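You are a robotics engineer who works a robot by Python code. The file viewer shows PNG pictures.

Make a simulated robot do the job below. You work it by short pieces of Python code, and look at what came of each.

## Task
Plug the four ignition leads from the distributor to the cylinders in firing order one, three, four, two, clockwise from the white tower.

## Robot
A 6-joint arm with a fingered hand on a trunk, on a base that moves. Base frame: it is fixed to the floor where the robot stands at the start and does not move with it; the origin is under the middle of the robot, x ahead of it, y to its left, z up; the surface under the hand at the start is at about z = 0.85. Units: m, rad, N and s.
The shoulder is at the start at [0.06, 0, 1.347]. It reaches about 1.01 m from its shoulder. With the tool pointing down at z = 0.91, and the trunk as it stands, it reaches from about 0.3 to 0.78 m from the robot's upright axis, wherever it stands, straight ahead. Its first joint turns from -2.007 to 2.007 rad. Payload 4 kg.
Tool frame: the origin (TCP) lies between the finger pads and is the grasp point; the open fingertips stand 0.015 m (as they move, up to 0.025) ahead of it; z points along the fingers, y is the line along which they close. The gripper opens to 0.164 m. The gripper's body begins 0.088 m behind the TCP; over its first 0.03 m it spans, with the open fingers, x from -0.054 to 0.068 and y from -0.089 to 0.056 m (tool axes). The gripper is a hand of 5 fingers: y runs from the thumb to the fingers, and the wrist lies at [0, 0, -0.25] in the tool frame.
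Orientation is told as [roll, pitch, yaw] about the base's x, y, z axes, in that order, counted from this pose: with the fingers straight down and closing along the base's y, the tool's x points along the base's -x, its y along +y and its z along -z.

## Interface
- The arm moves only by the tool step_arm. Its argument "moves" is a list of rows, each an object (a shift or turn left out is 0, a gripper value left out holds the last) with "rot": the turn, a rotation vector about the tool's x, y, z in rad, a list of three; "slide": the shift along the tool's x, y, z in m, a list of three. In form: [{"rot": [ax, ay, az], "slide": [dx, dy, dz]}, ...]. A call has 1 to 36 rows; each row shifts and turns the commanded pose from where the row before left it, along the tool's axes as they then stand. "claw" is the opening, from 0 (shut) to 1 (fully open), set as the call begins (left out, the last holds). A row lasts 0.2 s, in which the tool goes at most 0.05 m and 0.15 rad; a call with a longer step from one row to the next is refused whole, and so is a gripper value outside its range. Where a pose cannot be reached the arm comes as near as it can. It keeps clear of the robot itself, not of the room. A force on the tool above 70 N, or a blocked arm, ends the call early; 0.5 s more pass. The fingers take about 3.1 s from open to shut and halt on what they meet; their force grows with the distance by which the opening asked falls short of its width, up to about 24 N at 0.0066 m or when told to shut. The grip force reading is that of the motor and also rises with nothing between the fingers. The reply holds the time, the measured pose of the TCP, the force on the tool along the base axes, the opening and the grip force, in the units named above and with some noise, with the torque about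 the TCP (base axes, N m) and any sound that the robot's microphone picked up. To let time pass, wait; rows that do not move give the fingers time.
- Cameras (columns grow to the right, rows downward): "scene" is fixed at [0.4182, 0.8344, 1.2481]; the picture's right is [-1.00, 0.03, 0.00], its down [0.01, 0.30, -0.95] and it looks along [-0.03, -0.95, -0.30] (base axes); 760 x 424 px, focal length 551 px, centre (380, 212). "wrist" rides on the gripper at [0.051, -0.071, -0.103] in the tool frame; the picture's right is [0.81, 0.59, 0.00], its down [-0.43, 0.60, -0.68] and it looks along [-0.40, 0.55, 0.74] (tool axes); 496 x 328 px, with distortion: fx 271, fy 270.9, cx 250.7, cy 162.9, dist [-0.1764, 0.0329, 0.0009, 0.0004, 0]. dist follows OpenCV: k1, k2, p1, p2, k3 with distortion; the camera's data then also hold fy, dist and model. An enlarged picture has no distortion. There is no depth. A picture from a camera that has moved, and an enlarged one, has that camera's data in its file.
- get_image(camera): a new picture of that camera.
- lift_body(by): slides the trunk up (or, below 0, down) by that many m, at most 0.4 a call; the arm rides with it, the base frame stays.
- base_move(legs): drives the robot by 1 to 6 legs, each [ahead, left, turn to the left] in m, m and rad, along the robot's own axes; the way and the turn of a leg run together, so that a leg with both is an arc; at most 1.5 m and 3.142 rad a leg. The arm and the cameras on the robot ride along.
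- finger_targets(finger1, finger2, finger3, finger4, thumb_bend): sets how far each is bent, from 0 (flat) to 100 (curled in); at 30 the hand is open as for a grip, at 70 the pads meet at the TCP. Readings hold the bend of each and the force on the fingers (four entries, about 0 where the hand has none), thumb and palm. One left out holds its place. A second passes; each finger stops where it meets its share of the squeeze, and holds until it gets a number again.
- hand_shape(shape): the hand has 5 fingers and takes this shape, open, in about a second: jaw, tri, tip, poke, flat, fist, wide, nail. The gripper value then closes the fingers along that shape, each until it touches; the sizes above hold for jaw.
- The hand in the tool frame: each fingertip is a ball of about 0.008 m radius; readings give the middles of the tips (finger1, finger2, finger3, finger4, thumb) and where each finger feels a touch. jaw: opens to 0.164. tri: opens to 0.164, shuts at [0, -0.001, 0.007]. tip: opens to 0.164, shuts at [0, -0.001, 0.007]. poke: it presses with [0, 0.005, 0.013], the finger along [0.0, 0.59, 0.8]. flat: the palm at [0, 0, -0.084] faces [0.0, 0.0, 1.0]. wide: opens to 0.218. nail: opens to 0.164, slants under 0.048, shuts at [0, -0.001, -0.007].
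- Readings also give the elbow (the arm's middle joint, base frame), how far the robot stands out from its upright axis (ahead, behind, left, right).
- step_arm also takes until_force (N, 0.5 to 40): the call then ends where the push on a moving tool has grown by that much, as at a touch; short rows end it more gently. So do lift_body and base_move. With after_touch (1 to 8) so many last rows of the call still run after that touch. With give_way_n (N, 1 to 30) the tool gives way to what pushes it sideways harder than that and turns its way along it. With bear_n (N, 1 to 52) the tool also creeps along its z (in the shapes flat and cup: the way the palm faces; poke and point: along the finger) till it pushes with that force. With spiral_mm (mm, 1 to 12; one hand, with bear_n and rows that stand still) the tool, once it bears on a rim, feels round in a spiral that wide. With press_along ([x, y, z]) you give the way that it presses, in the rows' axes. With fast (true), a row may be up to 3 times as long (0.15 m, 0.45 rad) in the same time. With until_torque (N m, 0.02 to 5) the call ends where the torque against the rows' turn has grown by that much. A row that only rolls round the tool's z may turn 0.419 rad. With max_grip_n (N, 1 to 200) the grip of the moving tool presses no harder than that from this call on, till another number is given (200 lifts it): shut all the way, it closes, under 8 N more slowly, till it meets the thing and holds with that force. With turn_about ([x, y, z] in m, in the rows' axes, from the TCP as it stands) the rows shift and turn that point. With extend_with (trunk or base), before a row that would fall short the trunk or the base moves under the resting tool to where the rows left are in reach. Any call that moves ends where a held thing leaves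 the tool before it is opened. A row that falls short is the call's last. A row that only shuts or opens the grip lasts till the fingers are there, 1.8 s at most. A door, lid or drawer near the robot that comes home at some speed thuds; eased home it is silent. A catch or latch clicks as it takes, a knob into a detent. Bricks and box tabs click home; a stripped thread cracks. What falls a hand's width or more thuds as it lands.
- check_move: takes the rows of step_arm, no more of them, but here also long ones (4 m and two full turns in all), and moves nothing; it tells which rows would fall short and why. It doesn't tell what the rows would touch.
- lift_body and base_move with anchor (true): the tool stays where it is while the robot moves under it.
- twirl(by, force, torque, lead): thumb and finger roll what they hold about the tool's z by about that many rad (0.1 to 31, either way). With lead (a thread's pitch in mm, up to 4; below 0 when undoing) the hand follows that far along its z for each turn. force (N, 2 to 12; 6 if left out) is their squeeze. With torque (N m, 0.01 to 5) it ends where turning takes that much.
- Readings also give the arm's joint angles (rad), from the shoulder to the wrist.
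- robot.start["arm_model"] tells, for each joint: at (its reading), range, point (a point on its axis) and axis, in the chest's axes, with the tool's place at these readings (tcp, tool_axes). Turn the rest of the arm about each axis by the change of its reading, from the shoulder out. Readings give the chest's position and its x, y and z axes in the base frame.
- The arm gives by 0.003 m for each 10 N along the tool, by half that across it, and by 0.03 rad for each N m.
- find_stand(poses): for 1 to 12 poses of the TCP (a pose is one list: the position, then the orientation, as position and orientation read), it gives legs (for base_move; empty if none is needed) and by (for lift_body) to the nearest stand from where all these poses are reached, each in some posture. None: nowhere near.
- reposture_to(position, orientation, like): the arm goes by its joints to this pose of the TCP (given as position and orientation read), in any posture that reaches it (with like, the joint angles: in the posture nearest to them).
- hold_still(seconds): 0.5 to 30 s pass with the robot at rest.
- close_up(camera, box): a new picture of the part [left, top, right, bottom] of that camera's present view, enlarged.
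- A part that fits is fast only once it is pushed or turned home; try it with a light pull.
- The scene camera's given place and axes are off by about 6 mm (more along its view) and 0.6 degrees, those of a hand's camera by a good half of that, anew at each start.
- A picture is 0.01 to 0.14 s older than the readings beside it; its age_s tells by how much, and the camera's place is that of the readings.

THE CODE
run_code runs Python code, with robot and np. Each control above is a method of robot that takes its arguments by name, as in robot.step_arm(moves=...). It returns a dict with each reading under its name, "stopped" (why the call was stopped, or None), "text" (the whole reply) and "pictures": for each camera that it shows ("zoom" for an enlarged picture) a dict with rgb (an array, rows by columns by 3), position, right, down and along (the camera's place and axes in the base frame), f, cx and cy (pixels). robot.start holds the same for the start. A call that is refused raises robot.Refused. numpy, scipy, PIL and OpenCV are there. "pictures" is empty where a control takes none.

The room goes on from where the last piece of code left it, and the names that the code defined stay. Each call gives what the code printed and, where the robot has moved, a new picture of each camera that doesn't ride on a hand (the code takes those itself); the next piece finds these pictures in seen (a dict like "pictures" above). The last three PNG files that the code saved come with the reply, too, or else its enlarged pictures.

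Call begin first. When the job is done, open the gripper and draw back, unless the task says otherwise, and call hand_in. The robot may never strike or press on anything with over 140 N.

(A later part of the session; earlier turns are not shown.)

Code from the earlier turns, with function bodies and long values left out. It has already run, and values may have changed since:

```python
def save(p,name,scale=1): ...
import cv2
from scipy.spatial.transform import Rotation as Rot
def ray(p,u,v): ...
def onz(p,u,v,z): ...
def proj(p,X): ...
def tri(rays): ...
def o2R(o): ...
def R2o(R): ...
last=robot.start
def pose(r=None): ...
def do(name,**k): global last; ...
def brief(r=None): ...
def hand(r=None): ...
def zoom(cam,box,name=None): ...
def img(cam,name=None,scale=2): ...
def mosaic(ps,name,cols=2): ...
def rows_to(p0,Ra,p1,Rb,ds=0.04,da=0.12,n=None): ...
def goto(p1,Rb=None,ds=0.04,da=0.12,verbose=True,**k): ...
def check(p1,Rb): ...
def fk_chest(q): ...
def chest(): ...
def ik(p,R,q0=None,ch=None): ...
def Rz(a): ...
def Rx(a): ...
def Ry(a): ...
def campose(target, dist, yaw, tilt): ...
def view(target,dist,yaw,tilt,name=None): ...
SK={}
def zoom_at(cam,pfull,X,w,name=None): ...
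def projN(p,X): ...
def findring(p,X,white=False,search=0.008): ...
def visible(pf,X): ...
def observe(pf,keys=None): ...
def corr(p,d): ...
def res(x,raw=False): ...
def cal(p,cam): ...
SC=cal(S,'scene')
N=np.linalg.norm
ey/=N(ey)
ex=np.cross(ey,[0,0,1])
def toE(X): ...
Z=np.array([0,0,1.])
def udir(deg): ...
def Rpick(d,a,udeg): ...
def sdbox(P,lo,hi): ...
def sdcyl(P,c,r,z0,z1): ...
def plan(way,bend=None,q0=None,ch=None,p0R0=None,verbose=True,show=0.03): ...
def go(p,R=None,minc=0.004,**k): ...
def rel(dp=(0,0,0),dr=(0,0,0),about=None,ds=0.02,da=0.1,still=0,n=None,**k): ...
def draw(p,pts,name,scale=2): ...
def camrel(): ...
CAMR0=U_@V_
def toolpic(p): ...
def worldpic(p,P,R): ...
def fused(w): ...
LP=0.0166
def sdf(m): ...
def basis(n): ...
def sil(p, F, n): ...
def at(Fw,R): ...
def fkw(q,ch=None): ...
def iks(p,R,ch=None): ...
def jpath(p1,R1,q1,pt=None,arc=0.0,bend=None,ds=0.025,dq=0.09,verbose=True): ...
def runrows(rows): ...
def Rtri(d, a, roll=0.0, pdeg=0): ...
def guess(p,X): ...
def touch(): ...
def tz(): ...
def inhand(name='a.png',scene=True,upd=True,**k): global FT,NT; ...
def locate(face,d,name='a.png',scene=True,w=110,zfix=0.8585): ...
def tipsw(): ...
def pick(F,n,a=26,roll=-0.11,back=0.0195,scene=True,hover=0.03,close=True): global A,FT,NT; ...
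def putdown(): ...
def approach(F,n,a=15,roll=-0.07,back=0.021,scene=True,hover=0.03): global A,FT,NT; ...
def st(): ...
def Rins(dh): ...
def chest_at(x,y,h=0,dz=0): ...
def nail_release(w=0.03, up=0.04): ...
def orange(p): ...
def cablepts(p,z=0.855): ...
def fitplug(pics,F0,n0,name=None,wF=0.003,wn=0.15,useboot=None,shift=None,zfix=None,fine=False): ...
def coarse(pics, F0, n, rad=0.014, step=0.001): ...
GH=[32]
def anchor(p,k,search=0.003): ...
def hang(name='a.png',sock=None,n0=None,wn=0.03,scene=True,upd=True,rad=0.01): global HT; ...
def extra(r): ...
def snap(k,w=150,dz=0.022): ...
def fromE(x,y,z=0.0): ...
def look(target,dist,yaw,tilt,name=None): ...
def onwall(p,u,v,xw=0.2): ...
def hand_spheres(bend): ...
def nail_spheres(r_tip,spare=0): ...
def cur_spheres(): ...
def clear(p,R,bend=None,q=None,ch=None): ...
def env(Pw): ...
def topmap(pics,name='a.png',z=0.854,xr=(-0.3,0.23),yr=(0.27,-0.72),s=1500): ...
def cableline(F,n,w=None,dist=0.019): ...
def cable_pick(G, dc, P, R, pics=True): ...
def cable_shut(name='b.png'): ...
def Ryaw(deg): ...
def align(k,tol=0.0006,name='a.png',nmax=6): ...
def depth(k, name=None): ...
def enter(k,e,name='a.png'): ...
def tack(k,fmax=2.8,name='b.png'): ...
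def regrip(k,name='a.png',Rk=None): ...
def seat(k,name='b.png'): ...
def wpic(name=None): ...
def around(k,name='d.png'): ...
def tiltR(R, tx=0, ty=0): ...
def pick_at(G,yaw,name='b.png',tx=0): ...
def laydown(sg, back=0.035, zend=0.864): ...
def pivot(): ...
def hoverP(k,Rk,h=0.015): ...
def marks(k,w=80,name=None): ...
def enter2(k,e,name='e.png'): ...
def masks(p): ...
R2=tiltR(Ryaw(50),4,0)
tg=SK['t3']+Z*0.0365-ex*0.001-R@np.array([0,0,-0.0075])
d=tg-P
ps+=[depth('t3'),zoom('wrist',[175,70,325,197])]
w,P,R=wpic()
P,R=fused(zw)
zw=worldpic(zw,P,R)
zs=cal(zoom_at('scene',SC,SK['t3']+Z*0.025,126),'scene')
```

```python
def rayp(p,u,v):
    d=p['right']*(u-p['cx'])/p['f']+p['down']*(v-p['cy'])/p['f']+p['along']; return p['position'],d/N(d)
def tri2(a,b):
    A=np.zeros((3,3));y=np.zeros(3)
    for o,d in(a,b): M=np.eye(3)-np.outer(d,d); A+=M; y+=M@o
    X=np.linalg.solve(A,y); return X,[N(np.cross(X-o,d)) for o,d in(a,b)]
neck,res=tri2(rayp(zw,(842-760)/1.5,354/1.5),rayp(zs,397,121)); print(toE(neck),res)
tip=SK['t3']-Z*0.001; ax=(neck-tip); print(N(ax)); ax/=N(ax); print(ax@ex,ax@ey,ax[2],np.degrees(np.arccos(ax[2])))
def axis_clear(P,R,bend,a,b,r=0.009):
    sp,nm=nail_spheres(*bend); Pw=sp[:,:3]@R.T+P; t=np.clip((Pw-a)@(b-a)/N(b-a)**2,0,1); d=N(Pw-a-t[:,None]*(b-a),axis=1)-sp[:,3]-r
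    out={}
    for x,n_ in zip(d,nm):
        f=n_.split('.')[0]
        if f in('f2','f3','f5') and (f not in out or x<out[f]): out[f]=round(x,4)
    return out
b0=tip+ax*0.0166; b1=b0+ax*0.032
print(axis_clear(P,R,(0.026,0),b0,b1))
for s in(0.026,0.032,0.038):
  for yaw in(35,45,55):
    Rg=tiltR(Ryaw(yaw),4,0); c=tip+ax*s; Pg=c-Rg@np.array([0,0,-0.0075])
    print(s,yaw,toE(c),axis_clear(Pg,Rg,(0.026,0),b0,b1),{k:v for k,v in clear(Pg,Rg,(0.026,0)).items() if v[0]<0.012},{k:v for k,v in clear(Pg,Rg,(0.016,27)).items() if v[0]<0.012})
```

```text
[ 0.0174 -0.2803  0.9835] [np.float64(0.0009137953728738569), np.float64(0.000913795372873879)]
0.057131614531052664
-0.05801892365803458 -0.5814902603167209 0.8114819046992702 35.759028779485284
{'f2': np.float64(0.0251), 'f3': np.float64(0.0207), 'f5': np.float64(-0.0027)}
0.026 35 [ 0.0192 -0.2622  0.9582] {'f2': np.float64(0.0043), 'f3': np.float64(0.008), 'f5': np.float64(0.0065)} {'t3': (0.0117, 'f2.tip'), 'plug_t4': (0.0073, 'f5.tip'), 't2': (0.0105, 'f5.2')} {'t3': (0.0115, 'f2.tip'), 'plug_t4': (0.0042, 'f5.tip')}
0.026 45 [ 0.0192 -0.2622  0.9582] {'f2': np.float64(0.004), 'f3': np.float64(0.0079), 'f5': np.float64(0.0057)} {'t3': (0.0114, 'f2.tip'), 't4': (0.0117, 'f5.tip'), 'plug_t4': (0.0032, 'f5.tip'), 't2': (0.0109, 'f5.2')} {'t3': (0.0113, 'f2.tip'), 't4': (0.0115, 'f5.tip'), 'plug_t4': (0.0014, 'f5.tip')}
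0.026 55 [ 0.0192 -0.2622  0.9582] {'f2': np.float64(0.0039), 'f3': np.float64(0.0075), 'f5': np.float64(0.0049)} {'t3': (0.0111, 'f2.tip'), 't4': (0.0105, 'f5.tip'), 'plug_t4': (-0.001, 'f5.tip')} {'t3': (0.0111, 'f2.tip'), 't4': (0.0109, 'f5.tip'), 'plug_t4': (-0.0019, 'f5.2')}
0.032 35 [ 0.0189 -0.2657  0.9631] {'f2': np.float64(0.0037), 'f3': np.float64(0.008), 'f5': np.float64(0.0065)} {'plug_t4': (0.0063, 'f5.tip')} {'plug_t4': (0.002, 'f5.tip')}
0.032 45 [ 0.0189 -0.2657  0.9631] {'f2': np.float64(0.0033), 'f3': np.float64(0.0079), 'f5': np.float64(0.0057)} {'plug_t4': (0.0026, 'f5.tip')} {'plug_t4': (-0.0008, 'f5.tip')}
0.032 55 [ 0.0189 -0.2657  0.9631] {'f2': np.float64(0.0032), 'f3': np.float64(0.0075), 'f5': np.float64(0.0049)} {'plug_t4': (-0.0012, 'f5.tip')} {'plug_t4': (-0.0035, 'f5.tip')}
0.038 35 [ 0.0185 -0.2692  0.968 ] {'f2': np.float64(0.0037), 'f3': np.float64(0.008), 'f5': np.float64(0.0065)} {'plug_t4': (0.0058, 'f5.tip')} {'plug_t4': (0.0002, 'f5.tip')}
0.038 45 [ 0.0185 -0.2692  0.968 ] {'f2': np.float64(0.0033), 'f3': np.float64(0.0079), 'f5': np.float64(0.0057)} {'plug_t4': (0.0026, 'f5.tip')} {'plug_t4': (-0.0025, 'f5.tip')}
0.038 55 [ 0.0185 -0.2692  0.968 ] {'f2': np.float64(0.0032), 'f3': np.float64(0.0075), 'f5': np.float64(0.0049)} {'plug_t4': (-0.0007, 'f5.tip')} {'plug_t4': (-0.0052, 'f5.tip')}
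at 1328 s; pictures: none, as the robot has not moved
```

```python
Rg=tiltR(Ryaw(32),2,0); c=tip+ax*0.029; Pg=c-Rg@np.array([0,0,-0.0075])
P,R=fused(img('wrist'))
wp=[(P,R),(P-ex*0.003,Rg),(Pg*[1,1,0]+Z*0.963+ey*0.010-ex*0.003,Rg),(Pg+ey*0.004-ex*0.001,Rg),(Pg,Rg)]
for (p0,R0),(p1,R1_) in zip(wp[:-1],wp[1:]):
    rv=Rot.from_matrix(R1_@R0.T).as_rotvec()
    for t in(0.5,1):
        p=p0+(p1-p0)*t; Rr=Rot.from_rotvec(rv*t).as_matrix()@R0
        print(toE(p),{k:float(v) for k,v in axis_clear(p,Rr,(0.026,0),b0,b1).items()},{k:v for k,v in clear(p,Rr,(0.026,0)).items() if v[0]<0.012})
```

```text
[ 0.0194 -0.2478  0.9684] {'f2': 0.025, 'f3': 0.0178, 'f5': 0.0023} {}
[ 0.0179 -0.2478  0.9684] {'f2': 0.0245, 'f3': 0.0144, 'f5': 0.007} {}
[ 0.0171 -0.2509  0.9657] {'f2': 0.0203, 'f3': 0.0113, 'f5': 0.0064} {}
[ 0.0163 -0.2539  0.963 ] {'f2': 0.0162, 'f3': 0.0085, 'f5': 0.0065} {}
[ 0.0173 -0.2569  0.9581] {'f2': 0.0112, 'f3': 0.0072, 'f5': 0.0058} {}
[ 0.0183 -0.2599  0.9532] {'f2': 0.0067, 'f3': 0.007, 'f5': 0.0062} {'plug_t4': (0.0106, 'f5.tip')}
[ 0.0188 -0.2619  0.9532] {'f2': 0.0052, 'f3': 0.0074, 'f5': 0.0063} {'plug_t4': (0.0092, 'f5.tip')}
[ 0.0193 -0.2639  0.9532] {'f2': 0.0038, 'f3': 0.008, 'f5': 0.0065} {'plug_t4': (0.0079, 'f5.tip')}
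at 1328 s; pictures: none, as the robot has not moved
```

```python
ps=[]
for p1,R1_ in wp[1:]:
    P,R=fused(img('wrist')); rel(p1-P,Rot.from_matrix(R1_@R.T).as_rotvec(),ds=0.0015,da=0.03,still=2); r=do('hold_still',seconds=0.5); print(toE(fused(img('wrist'))[0]),r['mean force'],r['finger forces'])
    if N(r['mean force'])>1.5: break
mosaic([zoom_at('scene',SC,SK['t3']+Z*0.025,126),zoom('wrist',[160,80,340,220])],'b.png')
```

```text
[ 0.0077 -0.2564  0.9697] [0.13, 0.3, -0.13] [0.1, 0.1, 0.1, 0.0, 0.0, 0.0]
[ 0.0108 -0.2493  0.9598] [0.08, -0.17, -0.03] [0.0, 0.0, 0.0, 0.1, 0.0, 0.0]
[ 0.0228 -0.2502  0.9536] [0.2, 0.25, -0.15] [0.1, 0.0, 0.0, 0.1, 0.0, 0.0]
[ 0.0317 -0.2615  0.9539] [0.11, 0.12, 0.03] [0.1, 0.1, 0.1, 0.0, 0.0, 0.1]
at 1340 s; pictures: scene, b.png
```

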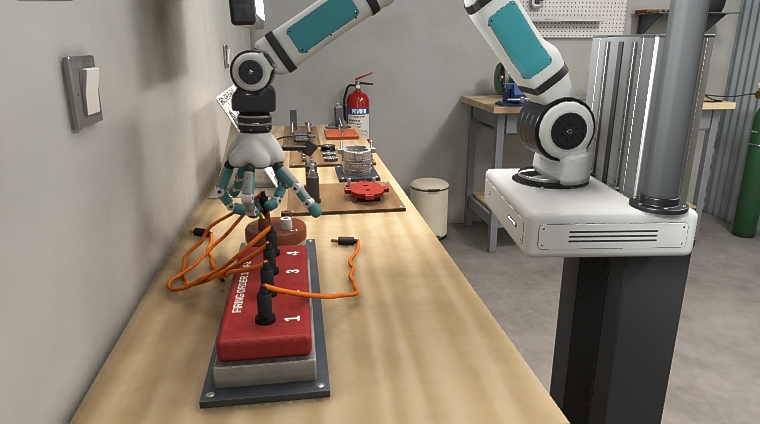

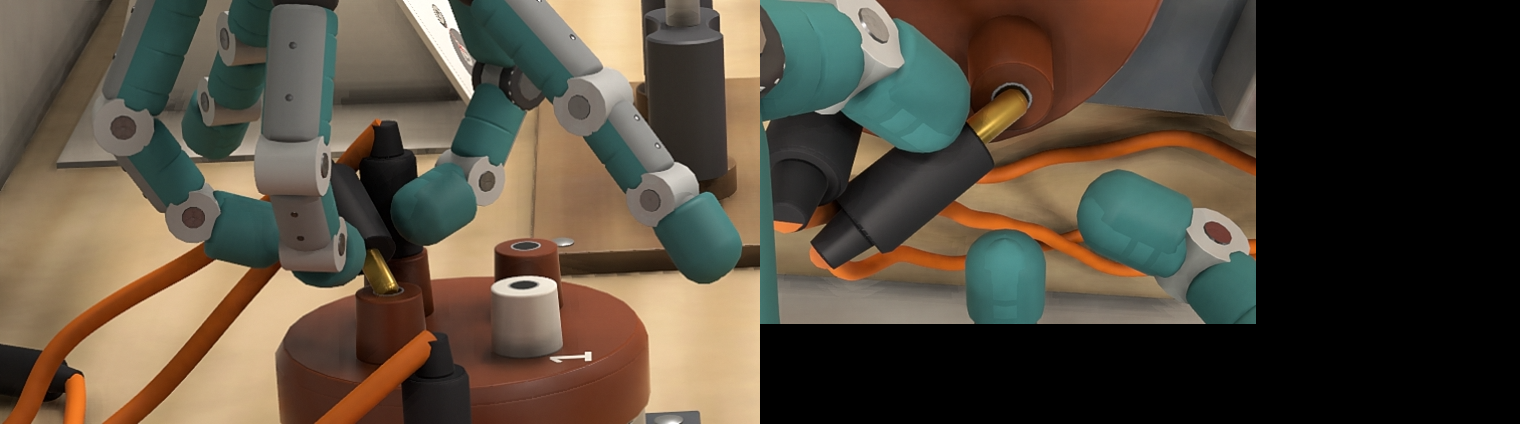

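```python
print(R0); print(last['position'],last['orientation'])
import types
used=set()
def names(co):
    s=set(co.co_names)
    for k in co.co_consts:
        if isinstance(k,types.CodeType): s|=names(k)
    return s
G_=globals()
for k_,v_ in list(G_.items()):
    if isinstance(v_,types.FunctionType) and v_.__globals__ is G_:
        used|={n_ for n_ in names(v_.__code__) if n_ in G_ and not isinstance(G_[n_],(types.FunctionType,types.ModuleType))}
print(sorted(used))
```

```text
[[-0.6201  0.7838  0.0347]
 [ 0.7843  0.6204  0.0039]
 [-0.0185  0.0296 -0.9994]]
[0.6068, -0.135, 0.9536] [0.044, -0.001, -0.69]
['A', 'AM', 'AX', 'BOXG', 'BOXP', 'CAMR', 'CAMR0', 'CAMp', 'CAMp0', 'CIRC', 'CT', 'DS', 'DW', 'EO', 'FANG', 'FT', 'GC', 'GH', 'HT', 'JI', 'KB', 'KF', 'LP', 'N', 'NT', 'OBS', 'PLUGGED', 'PT', 'PV', 'R0', 'RB', 'RE', 'RG', 'Rot', 'SC', 'SK', 'T', 'WALL', 'Z', 'ZP', 'ex', 'ey', 'last', 'qa', 'robot', 'views', 'x']
at 1340 s; pictures: none, as the robot has not moved
```

```python
for nm_ in ['A','T','x','qa','R0','AX','views']:
    print(nm_,[k_ for k_,v_ in G_.items() if isinstance(v_,types.FunctionType) and v_.__globals__ is G_ and nm_ in names(v_.__code__)])
```

```text
A ['pick', 'approach']
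T ['rows_to', 'goto', 'fk_chest', 'chest', 'ik', 'plan', 'corr', 'Rpick', 'clear', 'camrel', 'fused', 'inhand', 'Rins', 'hang', 'cable_pick', 'pivot', 'axis_clear']
x ['ik', 'fitplug', 'jpath']
qa ['fk_chest']
R0 ['o2R', 'R2o', 'campose']
AX ['fk_chest']
views ['view', 'observe']
at 1340 s; pictures: none, as the robot has not moved
```

```python
R0=np.diag([-1.,1.,-1.]); _R0=R0.copy()
def o2R(o): return Rot.from_euler('xyz',o).as_matrix()@np.diag([-1.,1.,-1.])
w=img('wrist'); p_,R_=pose(); Rc=np.array([w['right'],w['down'],w['along']]).T@CAMR0.T; print('mismatch deg',np.degrees(Rot.from_matrix(R_.T@Rc).magnitude()))
w,P,R=wpic(); print(toE(P),'yaw',np.degrees(np.arctan2(-R[:,0]@ex,R[:,0]@ey)),R[:,2]@ex,R[:,2]@ey)
zw=zoom_at('wrist',w,SK['t3']+Z*0.02-ey*0.015+ex*0.008,140); P,R=fused(zw); zw=worldpic(zw,P,R)
zs=cal(zoom_at('scene',SC,SK['t3']+Z*0.025,126),'scene')
mosaic([zs,cv2.resize(np.asarray(zw['rgb']).astype(np.uint8),None,fx=1.5,fy=1.5,interpolation=cv2.INTER_CUBIC)],'a.png')
```

```text
mismatch deg 0.08639705338697538
[ 0.0306 -0.2483  0.9538] yaw 44.099837384410435 0.03130990465462995 0.029426690952476287
at 1340 s; pictures: a.png
```

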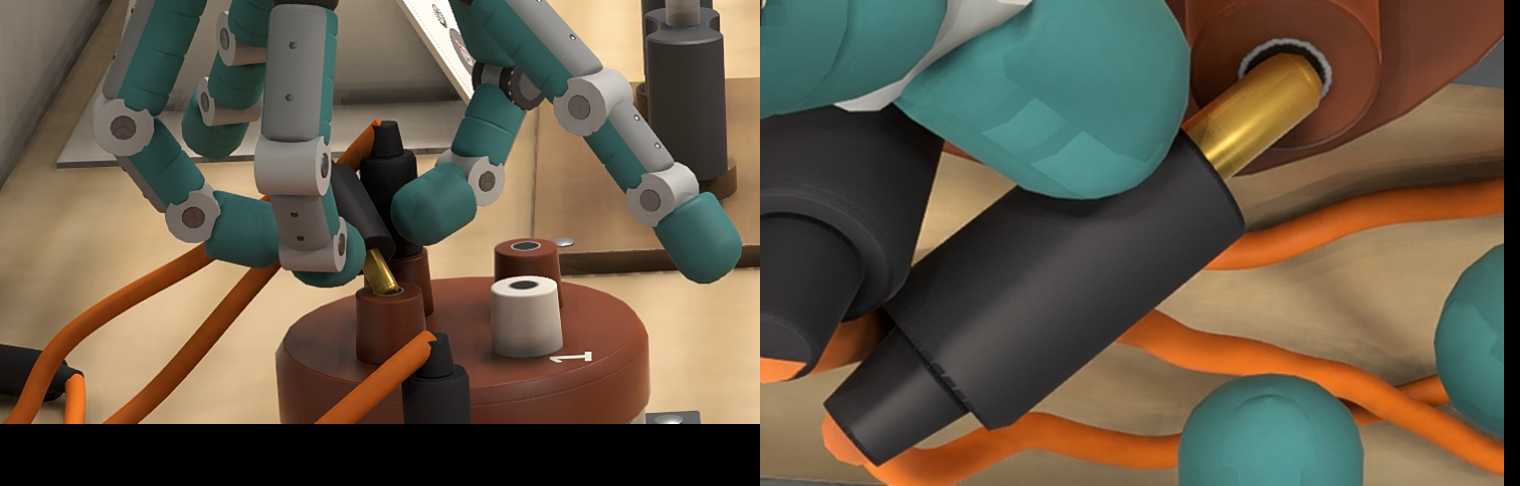

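```python
face_,r1=tri2(rayp(zw,(1203-760)/1.5,160/1.5),rayp(zs,372,243)); tip_,r2=tri2(rayp(zw,(1303-760)/1.5,68/1.5),rayp(zs,390,291))
print(toE(face_),r1,toE(tip_),r2,N(face_-tip_))
o_,d_=rayp(zw,(848-760)/1.5,438/1.5); ts=np.linspace(0.05,0.2,1500); X_=o_+ts[:,None]*d_; dd=N(X_-tip_,axis=1)-0.059; idx=np.nonzero(dd[:-1]*dd[1:]<0)[0]
for i_ in idx: print('neck cand',toE(X_[i_]),projN(zs,X_[i_]),(X_[i_]-tip_)/0.059@np.array([ex,ey,Z]).T)
GH[0]=25
F_,n_,info=fitplug([zw,zs],face_,(tip_-face_)/N(tip_-face_),'b.png',wF=0.004,wn=0.3,useboot=[True,False]); GH[0]=32
print(toE(F_),-n_@np.array([ex,ey,Z]).T,info['used'],info['rms'],toE(F_+n_*LP),toE(F_-n_*0.0425))
```

```text
[ 0.0247 -0.2564  0.9503] [np.float64(0.0005492669831828311), np.float64(0.0005492669831825956)] [ 0.0201 -0.2465  0.9383] [np.float64(0.00024723717025713384), np.float64(0.00024723717025698156)] 0.016250407285341228
neck cand [ 0.0323 -0.2851  0.9811] [347.6811 123.8674] [ 0.2068 -0.6552  0.7266]
neck cand [ 0.0476 -0.2886  0.9691] [301.0782 160.1077] [ 0.4664 -0.714   0.5218]
[ 0.0273 -0.2577  0.9475] [ 0.3938 -0.7152  0.5775] [(20, 24), (14, 0)] 0.116 [ 0.0207 -0.2458  0.938 ] [ 0.044  -0.2881  0.9721]
at 1340 s; pictures: b.png
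```

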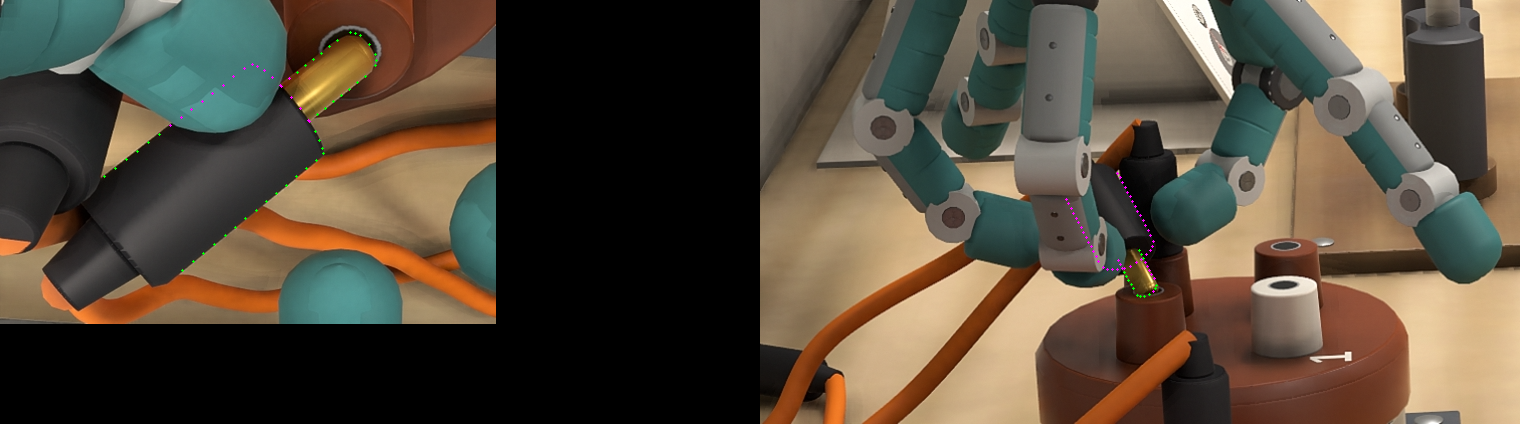

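```python
AXp=-n_; TIP=F_+n_*LP; B0=F_.copy(); B1_=F_+AXp*0.032
def pathcheck(wps,bend):
    for (pa_,Ra_),(pb_,Rb_) in zip(wps[:-1],wps[1:]):
        rv_=Rot.from_matrix(Rb_@Ra_.T).as_rotvec()
        for t_ in(0.5,1):
            pp=pa_+(pb_-pa_)*t_; Rr=Rot.from_rotvec(rv_*t_).as_matrix()@Ra_
            print(toE(pp),{k:float(v) for k,v in axis_clear(pp,Rr,bend,B0,B1_).items()},{k:v for k,v in clear(pp,Rr,bend).items() if v[0]<0.008})
P,R=fused(img('wrist'))
for yw in(12,20,28):
    Rg=tiltR(Ryaw(yw),2,0); Pg=TIP+AXp*0.0275-Rg@np.array([0,-0.001,-0.0075]); print(yw)
    pathcheck([(P,R),(P-ex*0.001,Rg),(Pg+ey*0.005+Z*0.002,Rg),(Pg,Rg)],(0.026,0))
    print('  shut',{k:v for k,v in clear(Pg,Rg,(0.016,27)).items() if v[0]<0.012})
```

```text
12
[ 0.0301 -0.2483  0.9538] {'f2': 0.0203, 'f3': 0.0104, 'f5': 0.0062} {}
[ 0.0296 -0.2483  0.9538] {'f2': 0.0195, 'f3': 0.0044, 'f5': 0.0089} {}
[ 0.0312 -0.2543  0.9511] {'f2': 0.0151, 'f3': 0.0026, 'f5': 0.0061} {}
[ 0.0328 -0.2603  0.9484] {'f2': 0.0115, 'f3': 0.0024, 'f5': 0.0048} {}
[ 0.0328 -0.2628  0.9474] {'f2': 0.0097, 'f3': 0.0022, 'f5': 0.0054} {'plug_t4': (0.0061, 'f5.tip')}
[ 0.0328 -0.2653  0.9464] {'f2': 0.008, 'f3': 0.0022, 'f5': 0.0062} {'plug_t4': (0.0041, 'f5.tip')}
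  shut {'t3': (0.0089, 'f5.tip'), 't4': (0.0079, 'f5.tip'), 'plug_t4': (0.0019, 'f5.tip'), 't2': (0.0115, 'f5.2')}
20
[ 0.0301 -0.2483  0.9538] {'f2': 0.0204, 'f3': 0.0116, 'f5': 0.0055} {}
[ 0.0296 -0.2483  0.9538] {'f2': 0.0199, 'f3': 0.0074, 'f5': 0.0078} {}
[ 0.0312 -0.2542  0.9511] {'f2': 0.015, 'f3': 0.0053, 'f5': 0.0057} {}
[ 0.0328 -0.2601  0.9484] {'f2': 0.0109, 'f3': 0.0046, 'f5': 0.005} {'plug_t4': (0.0049, 'f5.tip')}
[ 0.0328 -0.2626  0.9474] {'f2': 0.009, 'f3': 0.0041, 'f5': 0.0058} {'plug_t4': (0.0029, 'f5.tip')}
[ 0.0328 -0.2651  0.9464] {'f2': 0.0072, 'f3': 0.0038, 'f5': 0.0067} {'t4': (0.0072, 'f5.tip'), 'plug_t4': (0.0009, 'f5.tip')}
  shut {'t3': (0.0093, 'f2.tip'), 't4': (0.0071, 'f5.tip'), 'plug_t4': (-0.0004, 'f5.2'), 't2': (0.0108, 'f5.2')}
28
[ 0.0301 -0.2483  0.9538] {'f2': 0.0204, 'f3': 0.0127, 'f5': 0.0048} {}
[ 0.0296 -0.2483  0.9538] {'f2': 0.0201, 'f3': 0.01, 'f5': 0.0067} {}
[ 0.0312 -0.2542  0.9511] {'f2': 0.0149, 'f3': 0.0077, 'f5': 0.0051} {'plug_t4': (0.0072, 'f5.tip')}
[ 0.0327 -0.26    0.9484] {'f2': 0.0102, 'f3': 0.0065, 'f5': 0.0049} {'plug_t4': (0.0015, 'f5.tip')}
[ 0.0327 -0.2625  0.9474] {'f2': 0.008, 'f3': 0.0058, 'f5': 0.0058} {'t4': (0.0077, 'f5.tip'), 'plug_t4': (-0.0005, 'f5.tip')}
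[ 0.0327 -0.265   0.9464] {'f2': 0.006, 'f3': 0.0053, 'f5': 0.007} {'t4': (0.0062, 'f5.tip'), 'plug_t4': (-0.0023, 'f5.tip')}
  shut {'t3': (0.0083, 'f2.tip'), 't4': (0.0066, 'f5.tip'), 'plug_t4': (-0.0031, 'f5.2'), 't2': (0.0109, 'f5.2')}
at 1340 s; pictures: none, as the robot has not moved
```

```python
Rg=tiltR(Ryaw(18),2,0); Pg=TIP+AXp*0.0275-Rg@np.array([0,-0.001,-0.0075])
P,R=fused(img('wrist'))
for pw in[P-ex*0.001,Pg+ey*0.005+Z*0.002,Pg]:
    P,R=fused(img('wrist')); rel(pw-P,Rot.from_matrix(Rg@R.T).as_rotvec(),ds=0.0015,da=0.04,still=2); r=do('hold_still',seconds=0.5); print(toE(fused(img('wrist'))[0]),r['mean force'],r['finger forces'])
    if N(r['mean force'])>1.5: break
mosaic([zoom_at('scene',SC,SK['t3']+Z*0.025,126),zoom('wrist',[160,80,340,220])],'b.png')
```

```text
[ 0.029  -0.2485  0.9536] [0.07, -0.71, -0.21] [0.1, 0.0, 0.0, 0.1, 0.0, 0.1]
[ 0.0342 -0.26    0.9488] [-0.14, 0.33, 0.48] [0.1, 0.0, 0.1, 0.0, 0.1, 0.0]
[ 0.0316 -0.2649  0.9455] [-0.24, -0.13, 0.13] [0.0, 0.1, 0.0, 0.1, 0.0, 0.1]
at 1348 s; pictures: scene, b.png
```

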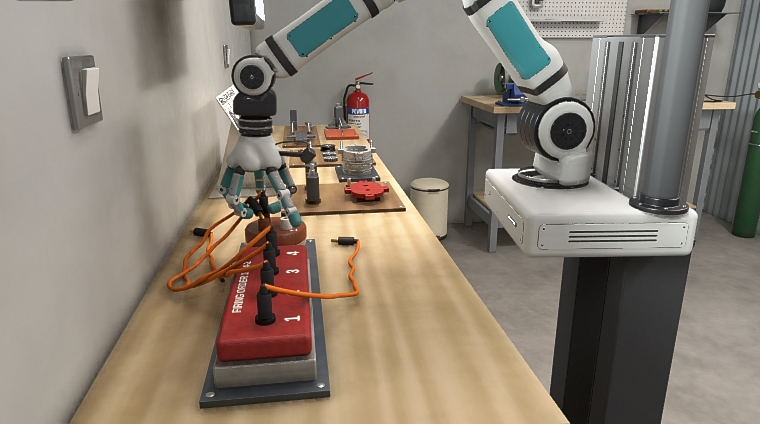

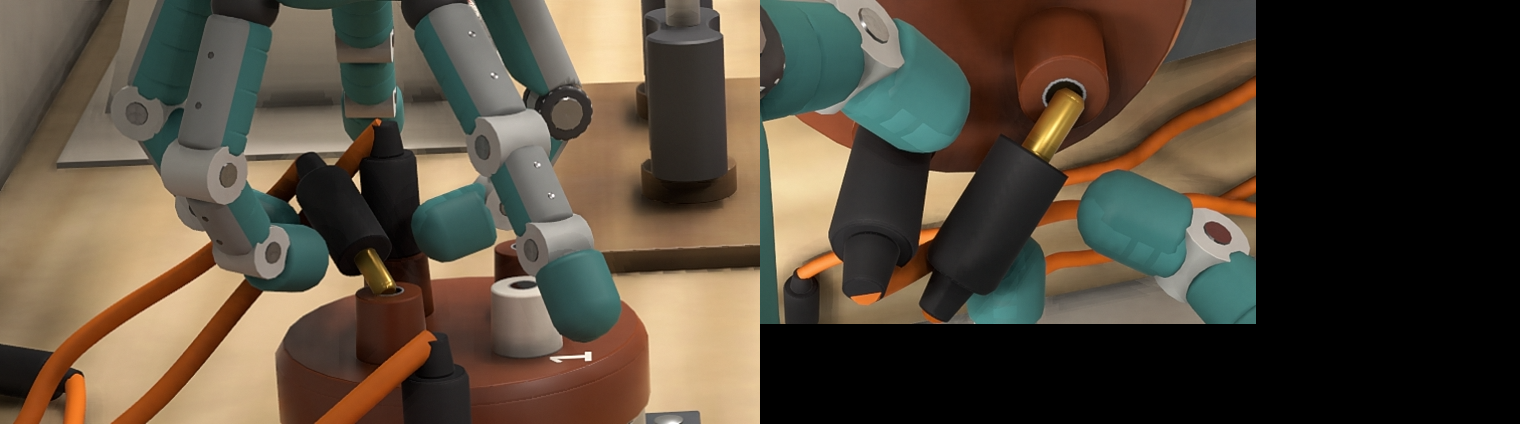

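```python
r=do('step_arm',moves=[{}]*8,claw=0,max_grip_n=6); st(); print(last['gripper_width'])
mosaic([zoom_at('scene',SC,SK['t3']+Z*0.025,126),zoom('wrist',[160,80,340,220])],'a.png')
```

```text
F [0.38, 0.11, -0.16] bend [26.0, 72.0, 72.0, 26.0, 60.0] ff [0.1, 3.2, 3.1, 0.0, 5.8, 0.0] tips [[0.0095, 0.0128, -0.0081], [-0.0101, 0.014, -0.0081], [0.0001, -0.0167, -0.007]]
['touch: [-, [0.0093, 0.0061, -0.0021], [-0.0087, 0.0087, -0.0101], -, [0.001, -0.0102, -0.0068]]']
0.0162
at 1351 s; pictures: scene, a.png
```

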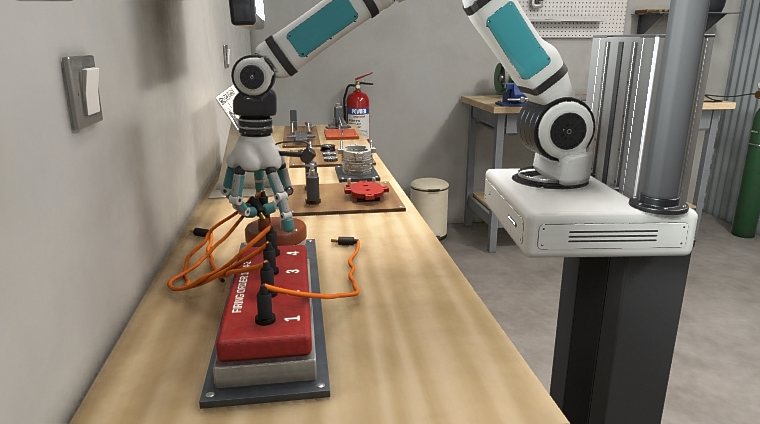

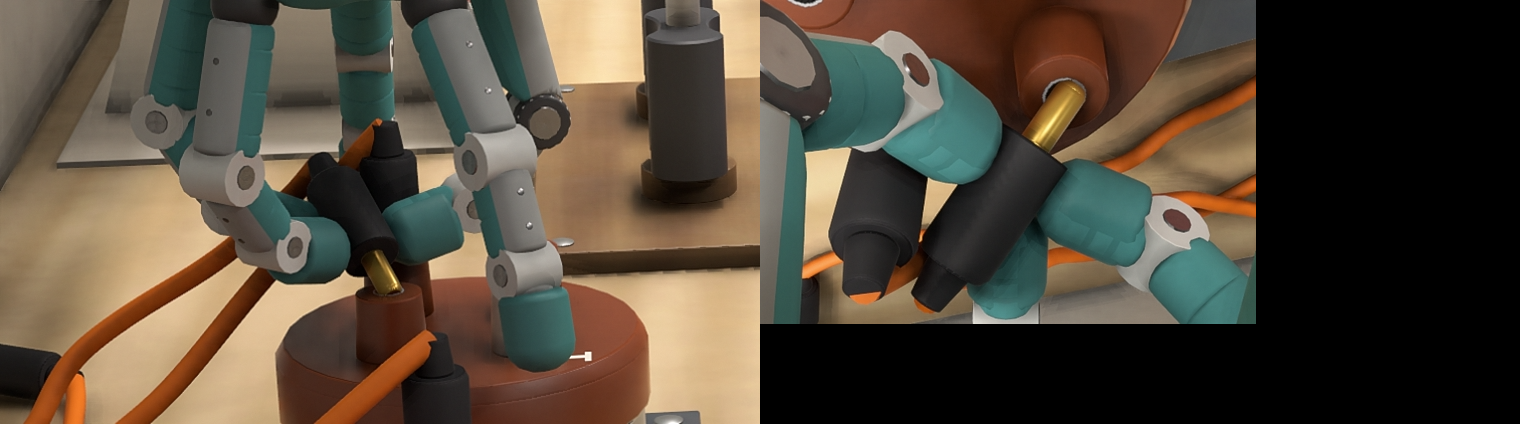

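```python
r=do('step_arm',moves=[{}]*4,claw=0,max_grip_n=12); st()
P,R=pose()
way=[(P+Z*0.015+ex*0.004,tiltR(Ryaw(18),4,1)),(P+Z*0.055+ex*0.002,tiltR(Ryaw(30),17,4)),(fromE(0.02,-0.36,1.0),tiltR(Ryaw(70),20,2)),(fromE(0.015,-0.41,0.95),tiltR(Ryaw(100),8,0)),(fromE(0.02,-0.42,0.885),Ryaw(112))]
plan(way)
ps=[]
for pw,Rw in way[:2]:
    goto(pw,Rw,ds=0.004,da=0.03,verbose=False); st(); ps.append(zoom_at('scene',SC,SK['t3']+Z*0.04,150))
mosaic(ps,'b.png')
```

```text
F [0.04, -0.24, 0.11] bend [27.0, 72.0, 72.0, 27.0, 61.0] ff [0.0, 6.0, 5.4, 0.0, 10.5, 0.1] tips [[0.0095, 0.0136, -0.008], [-0.0093, 0.0132, -0.0075], [-0.0002, -0.0153, -0.007]]
['touch: [-, [0.0095, 0.0057, -0.0025], [-0.0089, 0.0083, -0.0099], -, [0.0007, -0.0103, -0.0082]]']
[ 0.613 -0.152  0.96 ] q [-0.1   0.46  1.68 -0.02  0.93 -0.32] margin 0.49 err 0.0 min|q6| 0.93 {'dist': (0.029, 'f1.tip'), 't1': (0.0294, 'f5.2'), 't3': (0.0215, 'f5.tip'), 't4': (0.0202, 'f5.tip'), 'plug_t4': (-0.0004, 'f5.2'), 't2': (0.0236, 'f5.2'), 'lamp1': (0.0119, 'arm')}
[ 0.611 -0.152  1.   ] q [-0.12  0.28  1.86 -0.11  0.7  -0.44] margin 0.56 err 0.0 min|q6| 0.7 {'plug_t4': (0.0017, 'f5.2'), 'lamp1': (0.0153, 'arm')}
[ 0.608 -0.248  1.   ] q [ 0.1   0.25  1.92  0.07  0.62 -1.48] margin 0.56 err 0.0 min|q6| 0.62 {'t1': (0.0242, 'f1.tip'), 'plug_t4': (0.0018, 'f5.tip'), 't2': (0.0265, 'f1.tip'), 'lamp1': (0.0159, 'wrist')}
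[ 0.608 -0.298  0.95 ] q [ 0.19  0.44  1.74  0.06  0.82 -2.08] margin 0.59 err 0.0 min|q6| 0.66 {'lamp1': (0.023, 'wrist')}
[ 0.614 -0.307  0.885] q [ 0.18  0.64  1.61  0.    0.89 -2.25] margin 0.52 err 0.0 min|q6| 0.84 {'table': (0.0218, 'f1.tip')}
F [-0.02, -0.26, -0.37] bend [27.0, 72.0, 72.0, 27.0, 61.0] ff [0.1, 6.9, 6.0, 0.0, 11.8, 0.1] tips [[0.0094, 0.0125, -0.009], [-0.0093, 0.0132, -0.0073], [-0.0002, -0.0153, -0.007]]
['touch: [-, [0.0096, 0.005, -0.0025], [-0.0097, 0.0077, -0.0093], -, [0.0011, -0.0104, -0.008]]']
F [0.5, 0.07, -0.61] bend [27.0, 72.0, 72.0, 27.0, 61.0] ff [0.0, 7.2, 5.2, 0.0, 11.7, 0.0] tips [[0.0094, 0.0125, -0.009], [-0.0093, 0.0132, -0.0073], [-0.0002, -0.0153, -0.007]]
['touch: [-, [0.0101, 0.0049, -0.002], [-0.0091, 0.0077, -0.0098], -, [0.0002, -0.0105, -0.0084]]']
at 1358 s; pictures: scene, b.png
```

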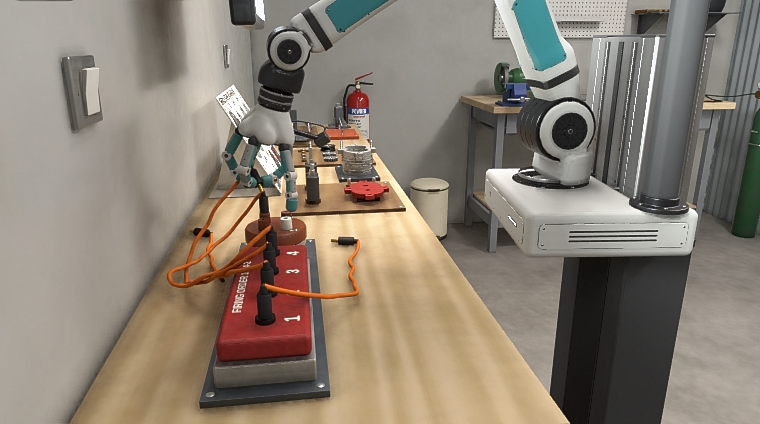

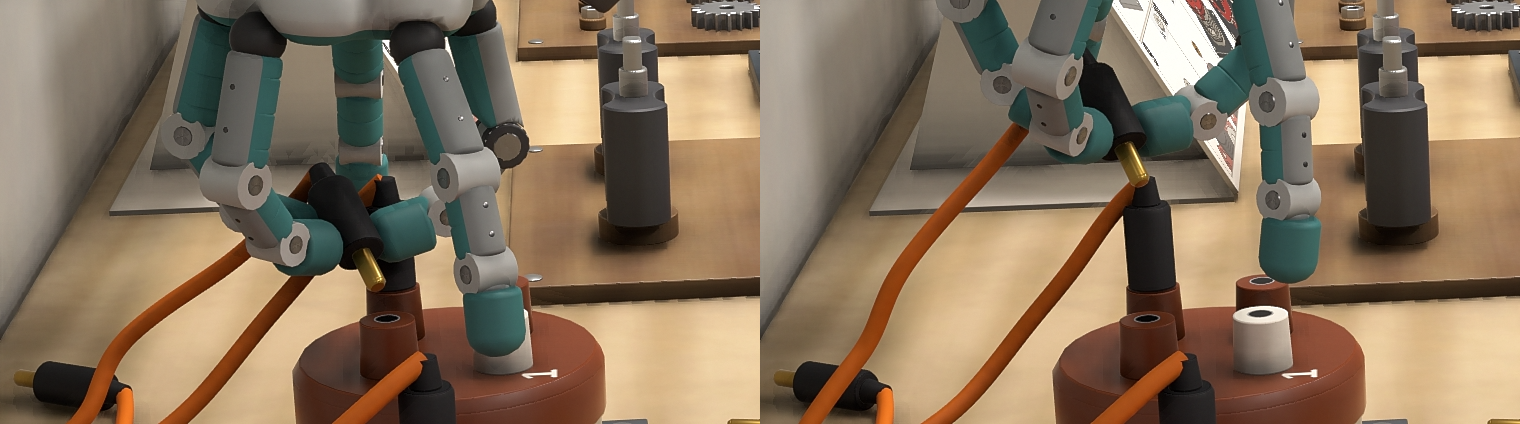

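```python
P,R=pose()
way=[(P+Z*0.015,tiltR(Ryaw(35),22,4)),(fromE(0.025,-0.36,1.012),tiltR(Ryaw(70),24,2)),(fromE(0.02,-0.41,0.95),tiltR(Ryaw(100),8,0)),(fromE(0.025,-0.42,0.885),Ryaw(112))]
plan(way); ps=[]
for pw,Rw in way:
    go(pw,Rw,ds=0.006,da=0.04,verbose=False); r=do('hold_still',seconds=0.5); print(r['mean force'],r['finger forces']); ps.append(zoom_at('scene',SC,fromE(0.08,-0.3,0.93),220))
    if N(r['mean force'])>2.5: break
ps[0]=img('wrist'); mosaic(ps,'a.png')
```

```text
[ 0.611 -0.152  1.016] q [-0.12  0.22  1.92 -0.12  0.62 -0.52] margin 0.54 err 0.0 min|q6| 0.62 {'plug_t4': (0.0109, 'f5.2'), 'lamp1': (0.0299, 'wrist')}
[ 0.613 -0.247  1.012] q [ 0.1   0.21  1.95  0.1   0.56 -1.51] margin 0.52 err 0.0 min|q6| 0.56 {'plug_t4': (0.016, 'f5.2'), 'lamp1': (0.0274, 'wrist')}
[ 0.613 -0.298  0.95 ] q [ 0.18  0.46  1.72  0.06  0.83 -2.08] margin 0.57 err 0.0 min|q6| 0.62 {'lamp1': (0.0216, 'wrist')}
[ 0.619 -0.307  0.885] q [ 0.18  0.65  1.59  0.    0.9  -2.25] margin 0.51 err 0.0 min|q6| 0.85 {'table': (0.0218, 'f1.tip')}
[0.14, -0.06, -0.71] [0.1, 7.4, 5.1, 0.0, 11.8, 0.0]
[-0.42, -0.32, -0.29] [0.0, 7.4, 5.2, 0.0, 11.2, 0.0]
[-0.02, -0.5, -0.32] [0.0, 5.5, 3.5, 0.0, 7.8, 0.0]
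[-0.23, -0.61, -0.14] [0.0, 6.0, 3.5, 0.0, 8.3, 0.0]
at 1372 s; pictures: scene, a.png
```

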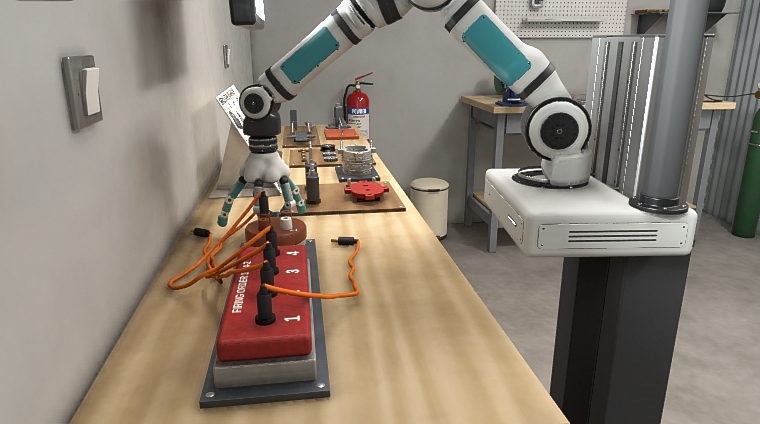

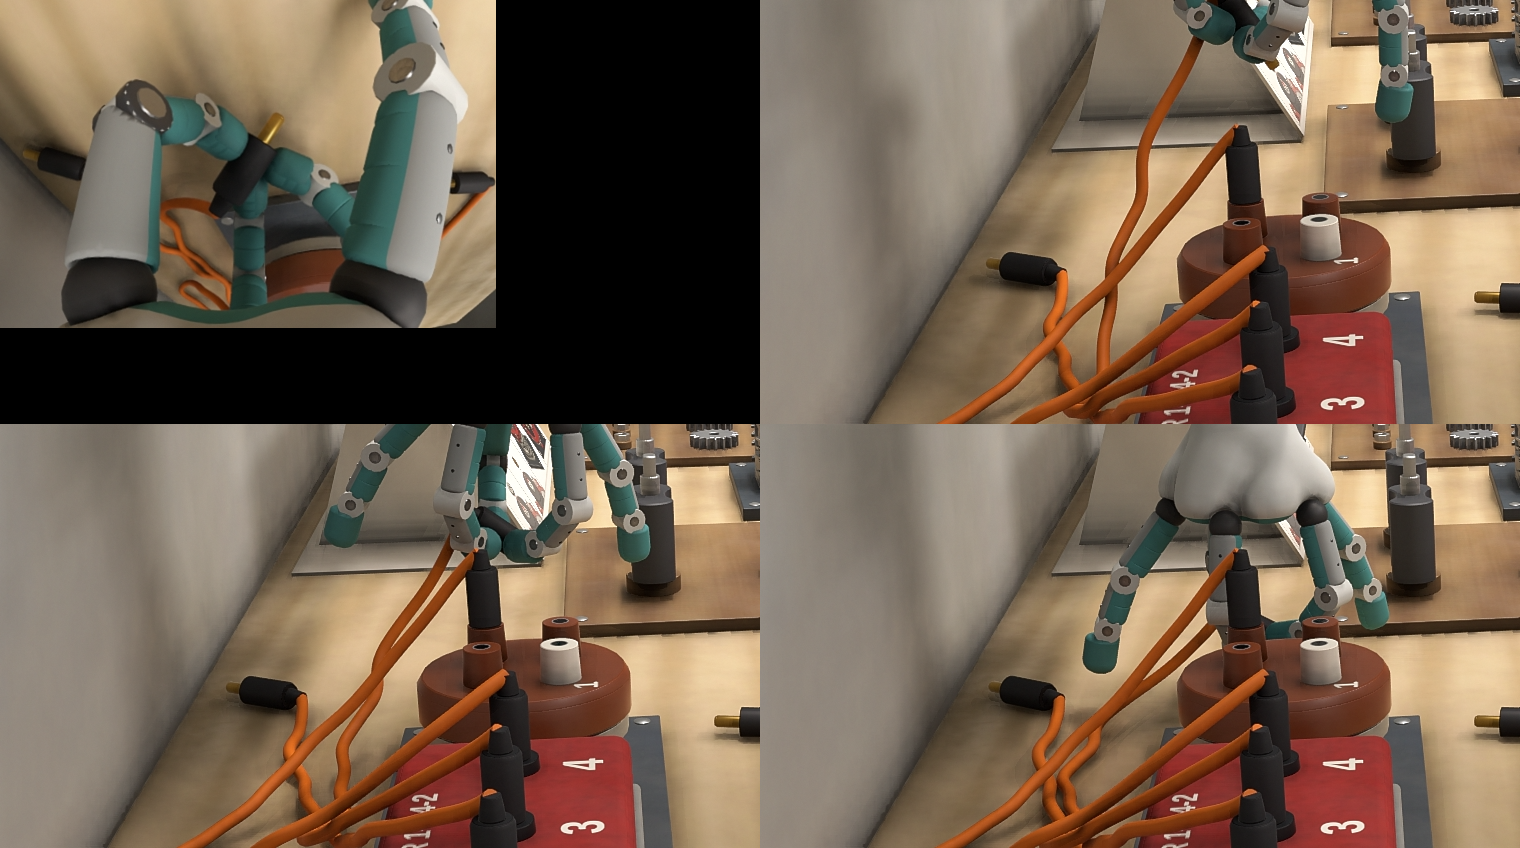

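```python
r=rel(Z*-0.016,ds=0.003,until_force=3); print(r['stopped'])
r=do('step_arm',moves=[{}]*3,claw=0,max_grip_n=5)
r=rel(Z*-0.014,ds=0.002,until_force=4); print(r['stopped']); st(); print(toE(pose()[0]))
do('step_arm',moves=[{}]*5,claw=0.036/0.164); do('hold_still',seconds=1.0)
rel(Z*0.05,ds=0.005); do('step_arm',moves=[{}]*4,claw=0.019/0.164); st()
P,R=pose(); go(P+ex*0.015+ey*0.025,Ryaw(112),ds=0.01); do('hold_still',seconds=0.5)
w,P,R=wpic('a.png'); topmap([w],'c.png',xr=(-0.1,0.2),yr=(-0.25,-0.55),s=2500)
```

```text
None
stopped in row 7: the force on the tool changed by as much as was asked; the commanded pose now lies on the row's line, as far along as the tool got
F [-0.11, -0.66, 2.91] bend [20.0, 72.0, 72.0, 21.0, 60.0] ff [1.8, 3.9, 1.9, 1.6, 4.6, 0.0] tips [[0.0095, 0.0125, -0.0073], [-0.0097, 0.0142, -0.0082], [-0.0003, -0.0154, -0.0089]]
['touch: [[0.0973, -0.0323, 0.0079], [0.0086, 0.0064, -0.0033], [-0.0089, 0.0077, -0.0107], [-0.0968, -0.0306, 0.0071], [0.0018, -0.0103, -0.0087]]']
[ 0.0265 -0.4204  0.8572]
F [-0.05, 0.07, 0.02] bend [0.0, 71.0, 71.0, 0.0, 59.0] ff [0.0, 0.0, 0.0, 0.0, 0.0, 0.1] tips [[0.0095, 0.0146, -0.0084], [-0.0099, 0.014, -0.0086], [0.0008, -0.0182, -0.0077]]
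[]
t 1385.7 stop None pos [0.6315, -0.2804, 0.907] ori [-0.001, 0.002, 0.487] F [-0.5, -0.5, -0.5] w 0.0199 gf 0.0 q [0.131, 0.628, 0.0, 1.557, -0.003, 0.956, -2.19]
   err 0.0022 0.0081
at 1386 s; pictures: scene, a.png, c.png
```

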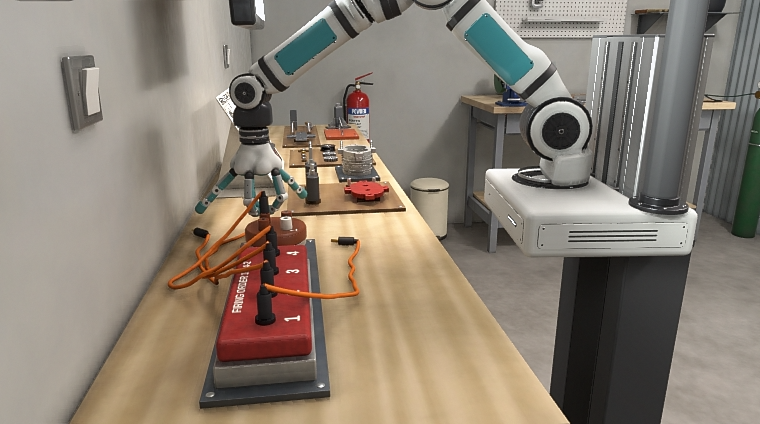

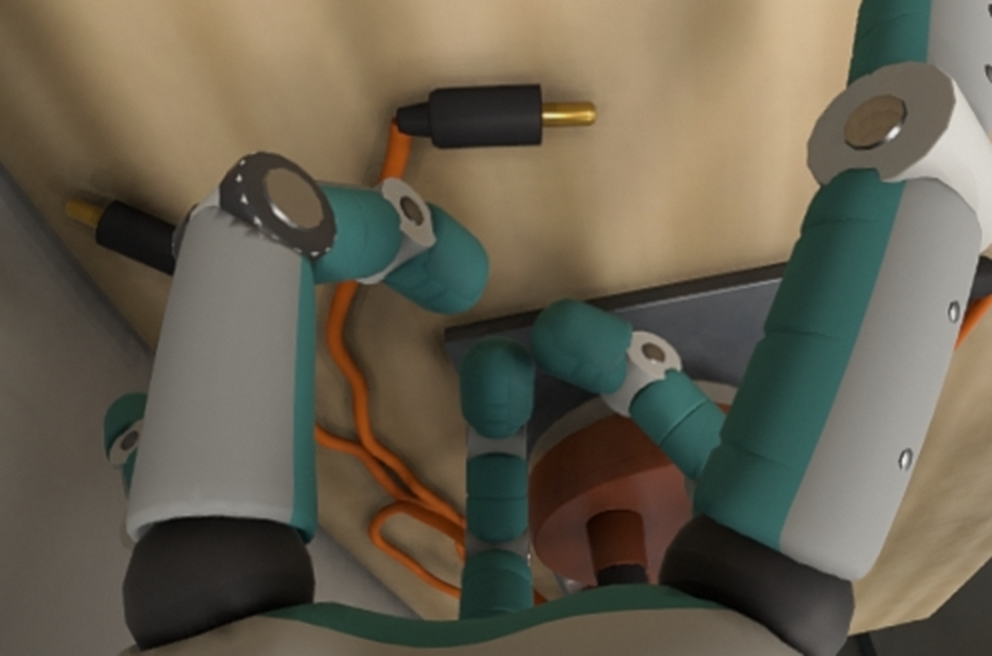

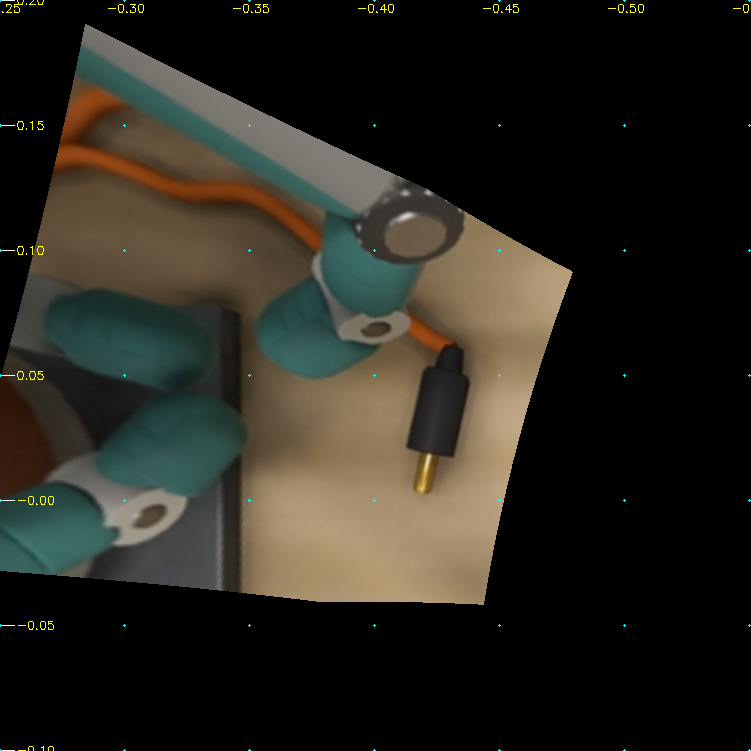

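```python
F0,d0=guess(w,fromE(0.012,-0.421,0.86))
F,n,P,R=locate(F0,d0,'c.png',scene=False)
G,dc=cableline(F,n,w,dist=0.033); yw=np.degrees(np.arctan2(-dc@ex,dc@ey)); print(toE(G),yw,np.degrees(np.arctan2(-n@ex,n@ey)))
pick_at(G*[1,1,0]+Z*0.856,140)
```

```text
face [ 0.6137 -0.3108  0.8583] n [-0.9908  0.1264 -0.0485] E [ 0.0192 -0.4233  0.8583] [(23, 36)] 0.067 []
neck [ 0.0605 -0.4333  0.8583] cable dir E [0.38 0.93] pts 265 smax 0.021
[ 0.073  -0.4028  0.8583] 157.76310854906615 76.38048371427554
[ 0.664 -0.284  0.875] q [ 0.13  0.76  1.42  0.    0.96 -2.69] margin 0.32 err 0.0 min|q6| 0.95 {}
[ 0.664 -0.284  0.857] q [ 0.13  0.79  1.43  0.    0.93 -2.69] margin 0.32 err 0.0 min|q6| 0.93 {'table': (0.0055, 'f2.tip'), 'plate': (0.0117, 'f3.1')}
F [0.04, -0.14, 1.8] bend [0.0, 71.0, 71.0, 0.0, 60.0] ff [0.0, 0.7, 0.1, 0.0, 0.9, 0.1] tips [[0.0104, 0.0139, -0.0066], [-0.0099, 0.014, -0.0086], [-0.0006, -0.017, -0.0079]]
['touch: [-, [0.011, 0.0154, -0.0007], -, -, [0.0001, -0.0171, 0.0003]]']
z 0.8499182720286969 off [ 0.0003  0.0004 -0.0014]
at 1394 s; pictures: scene, c.png, b.png
```

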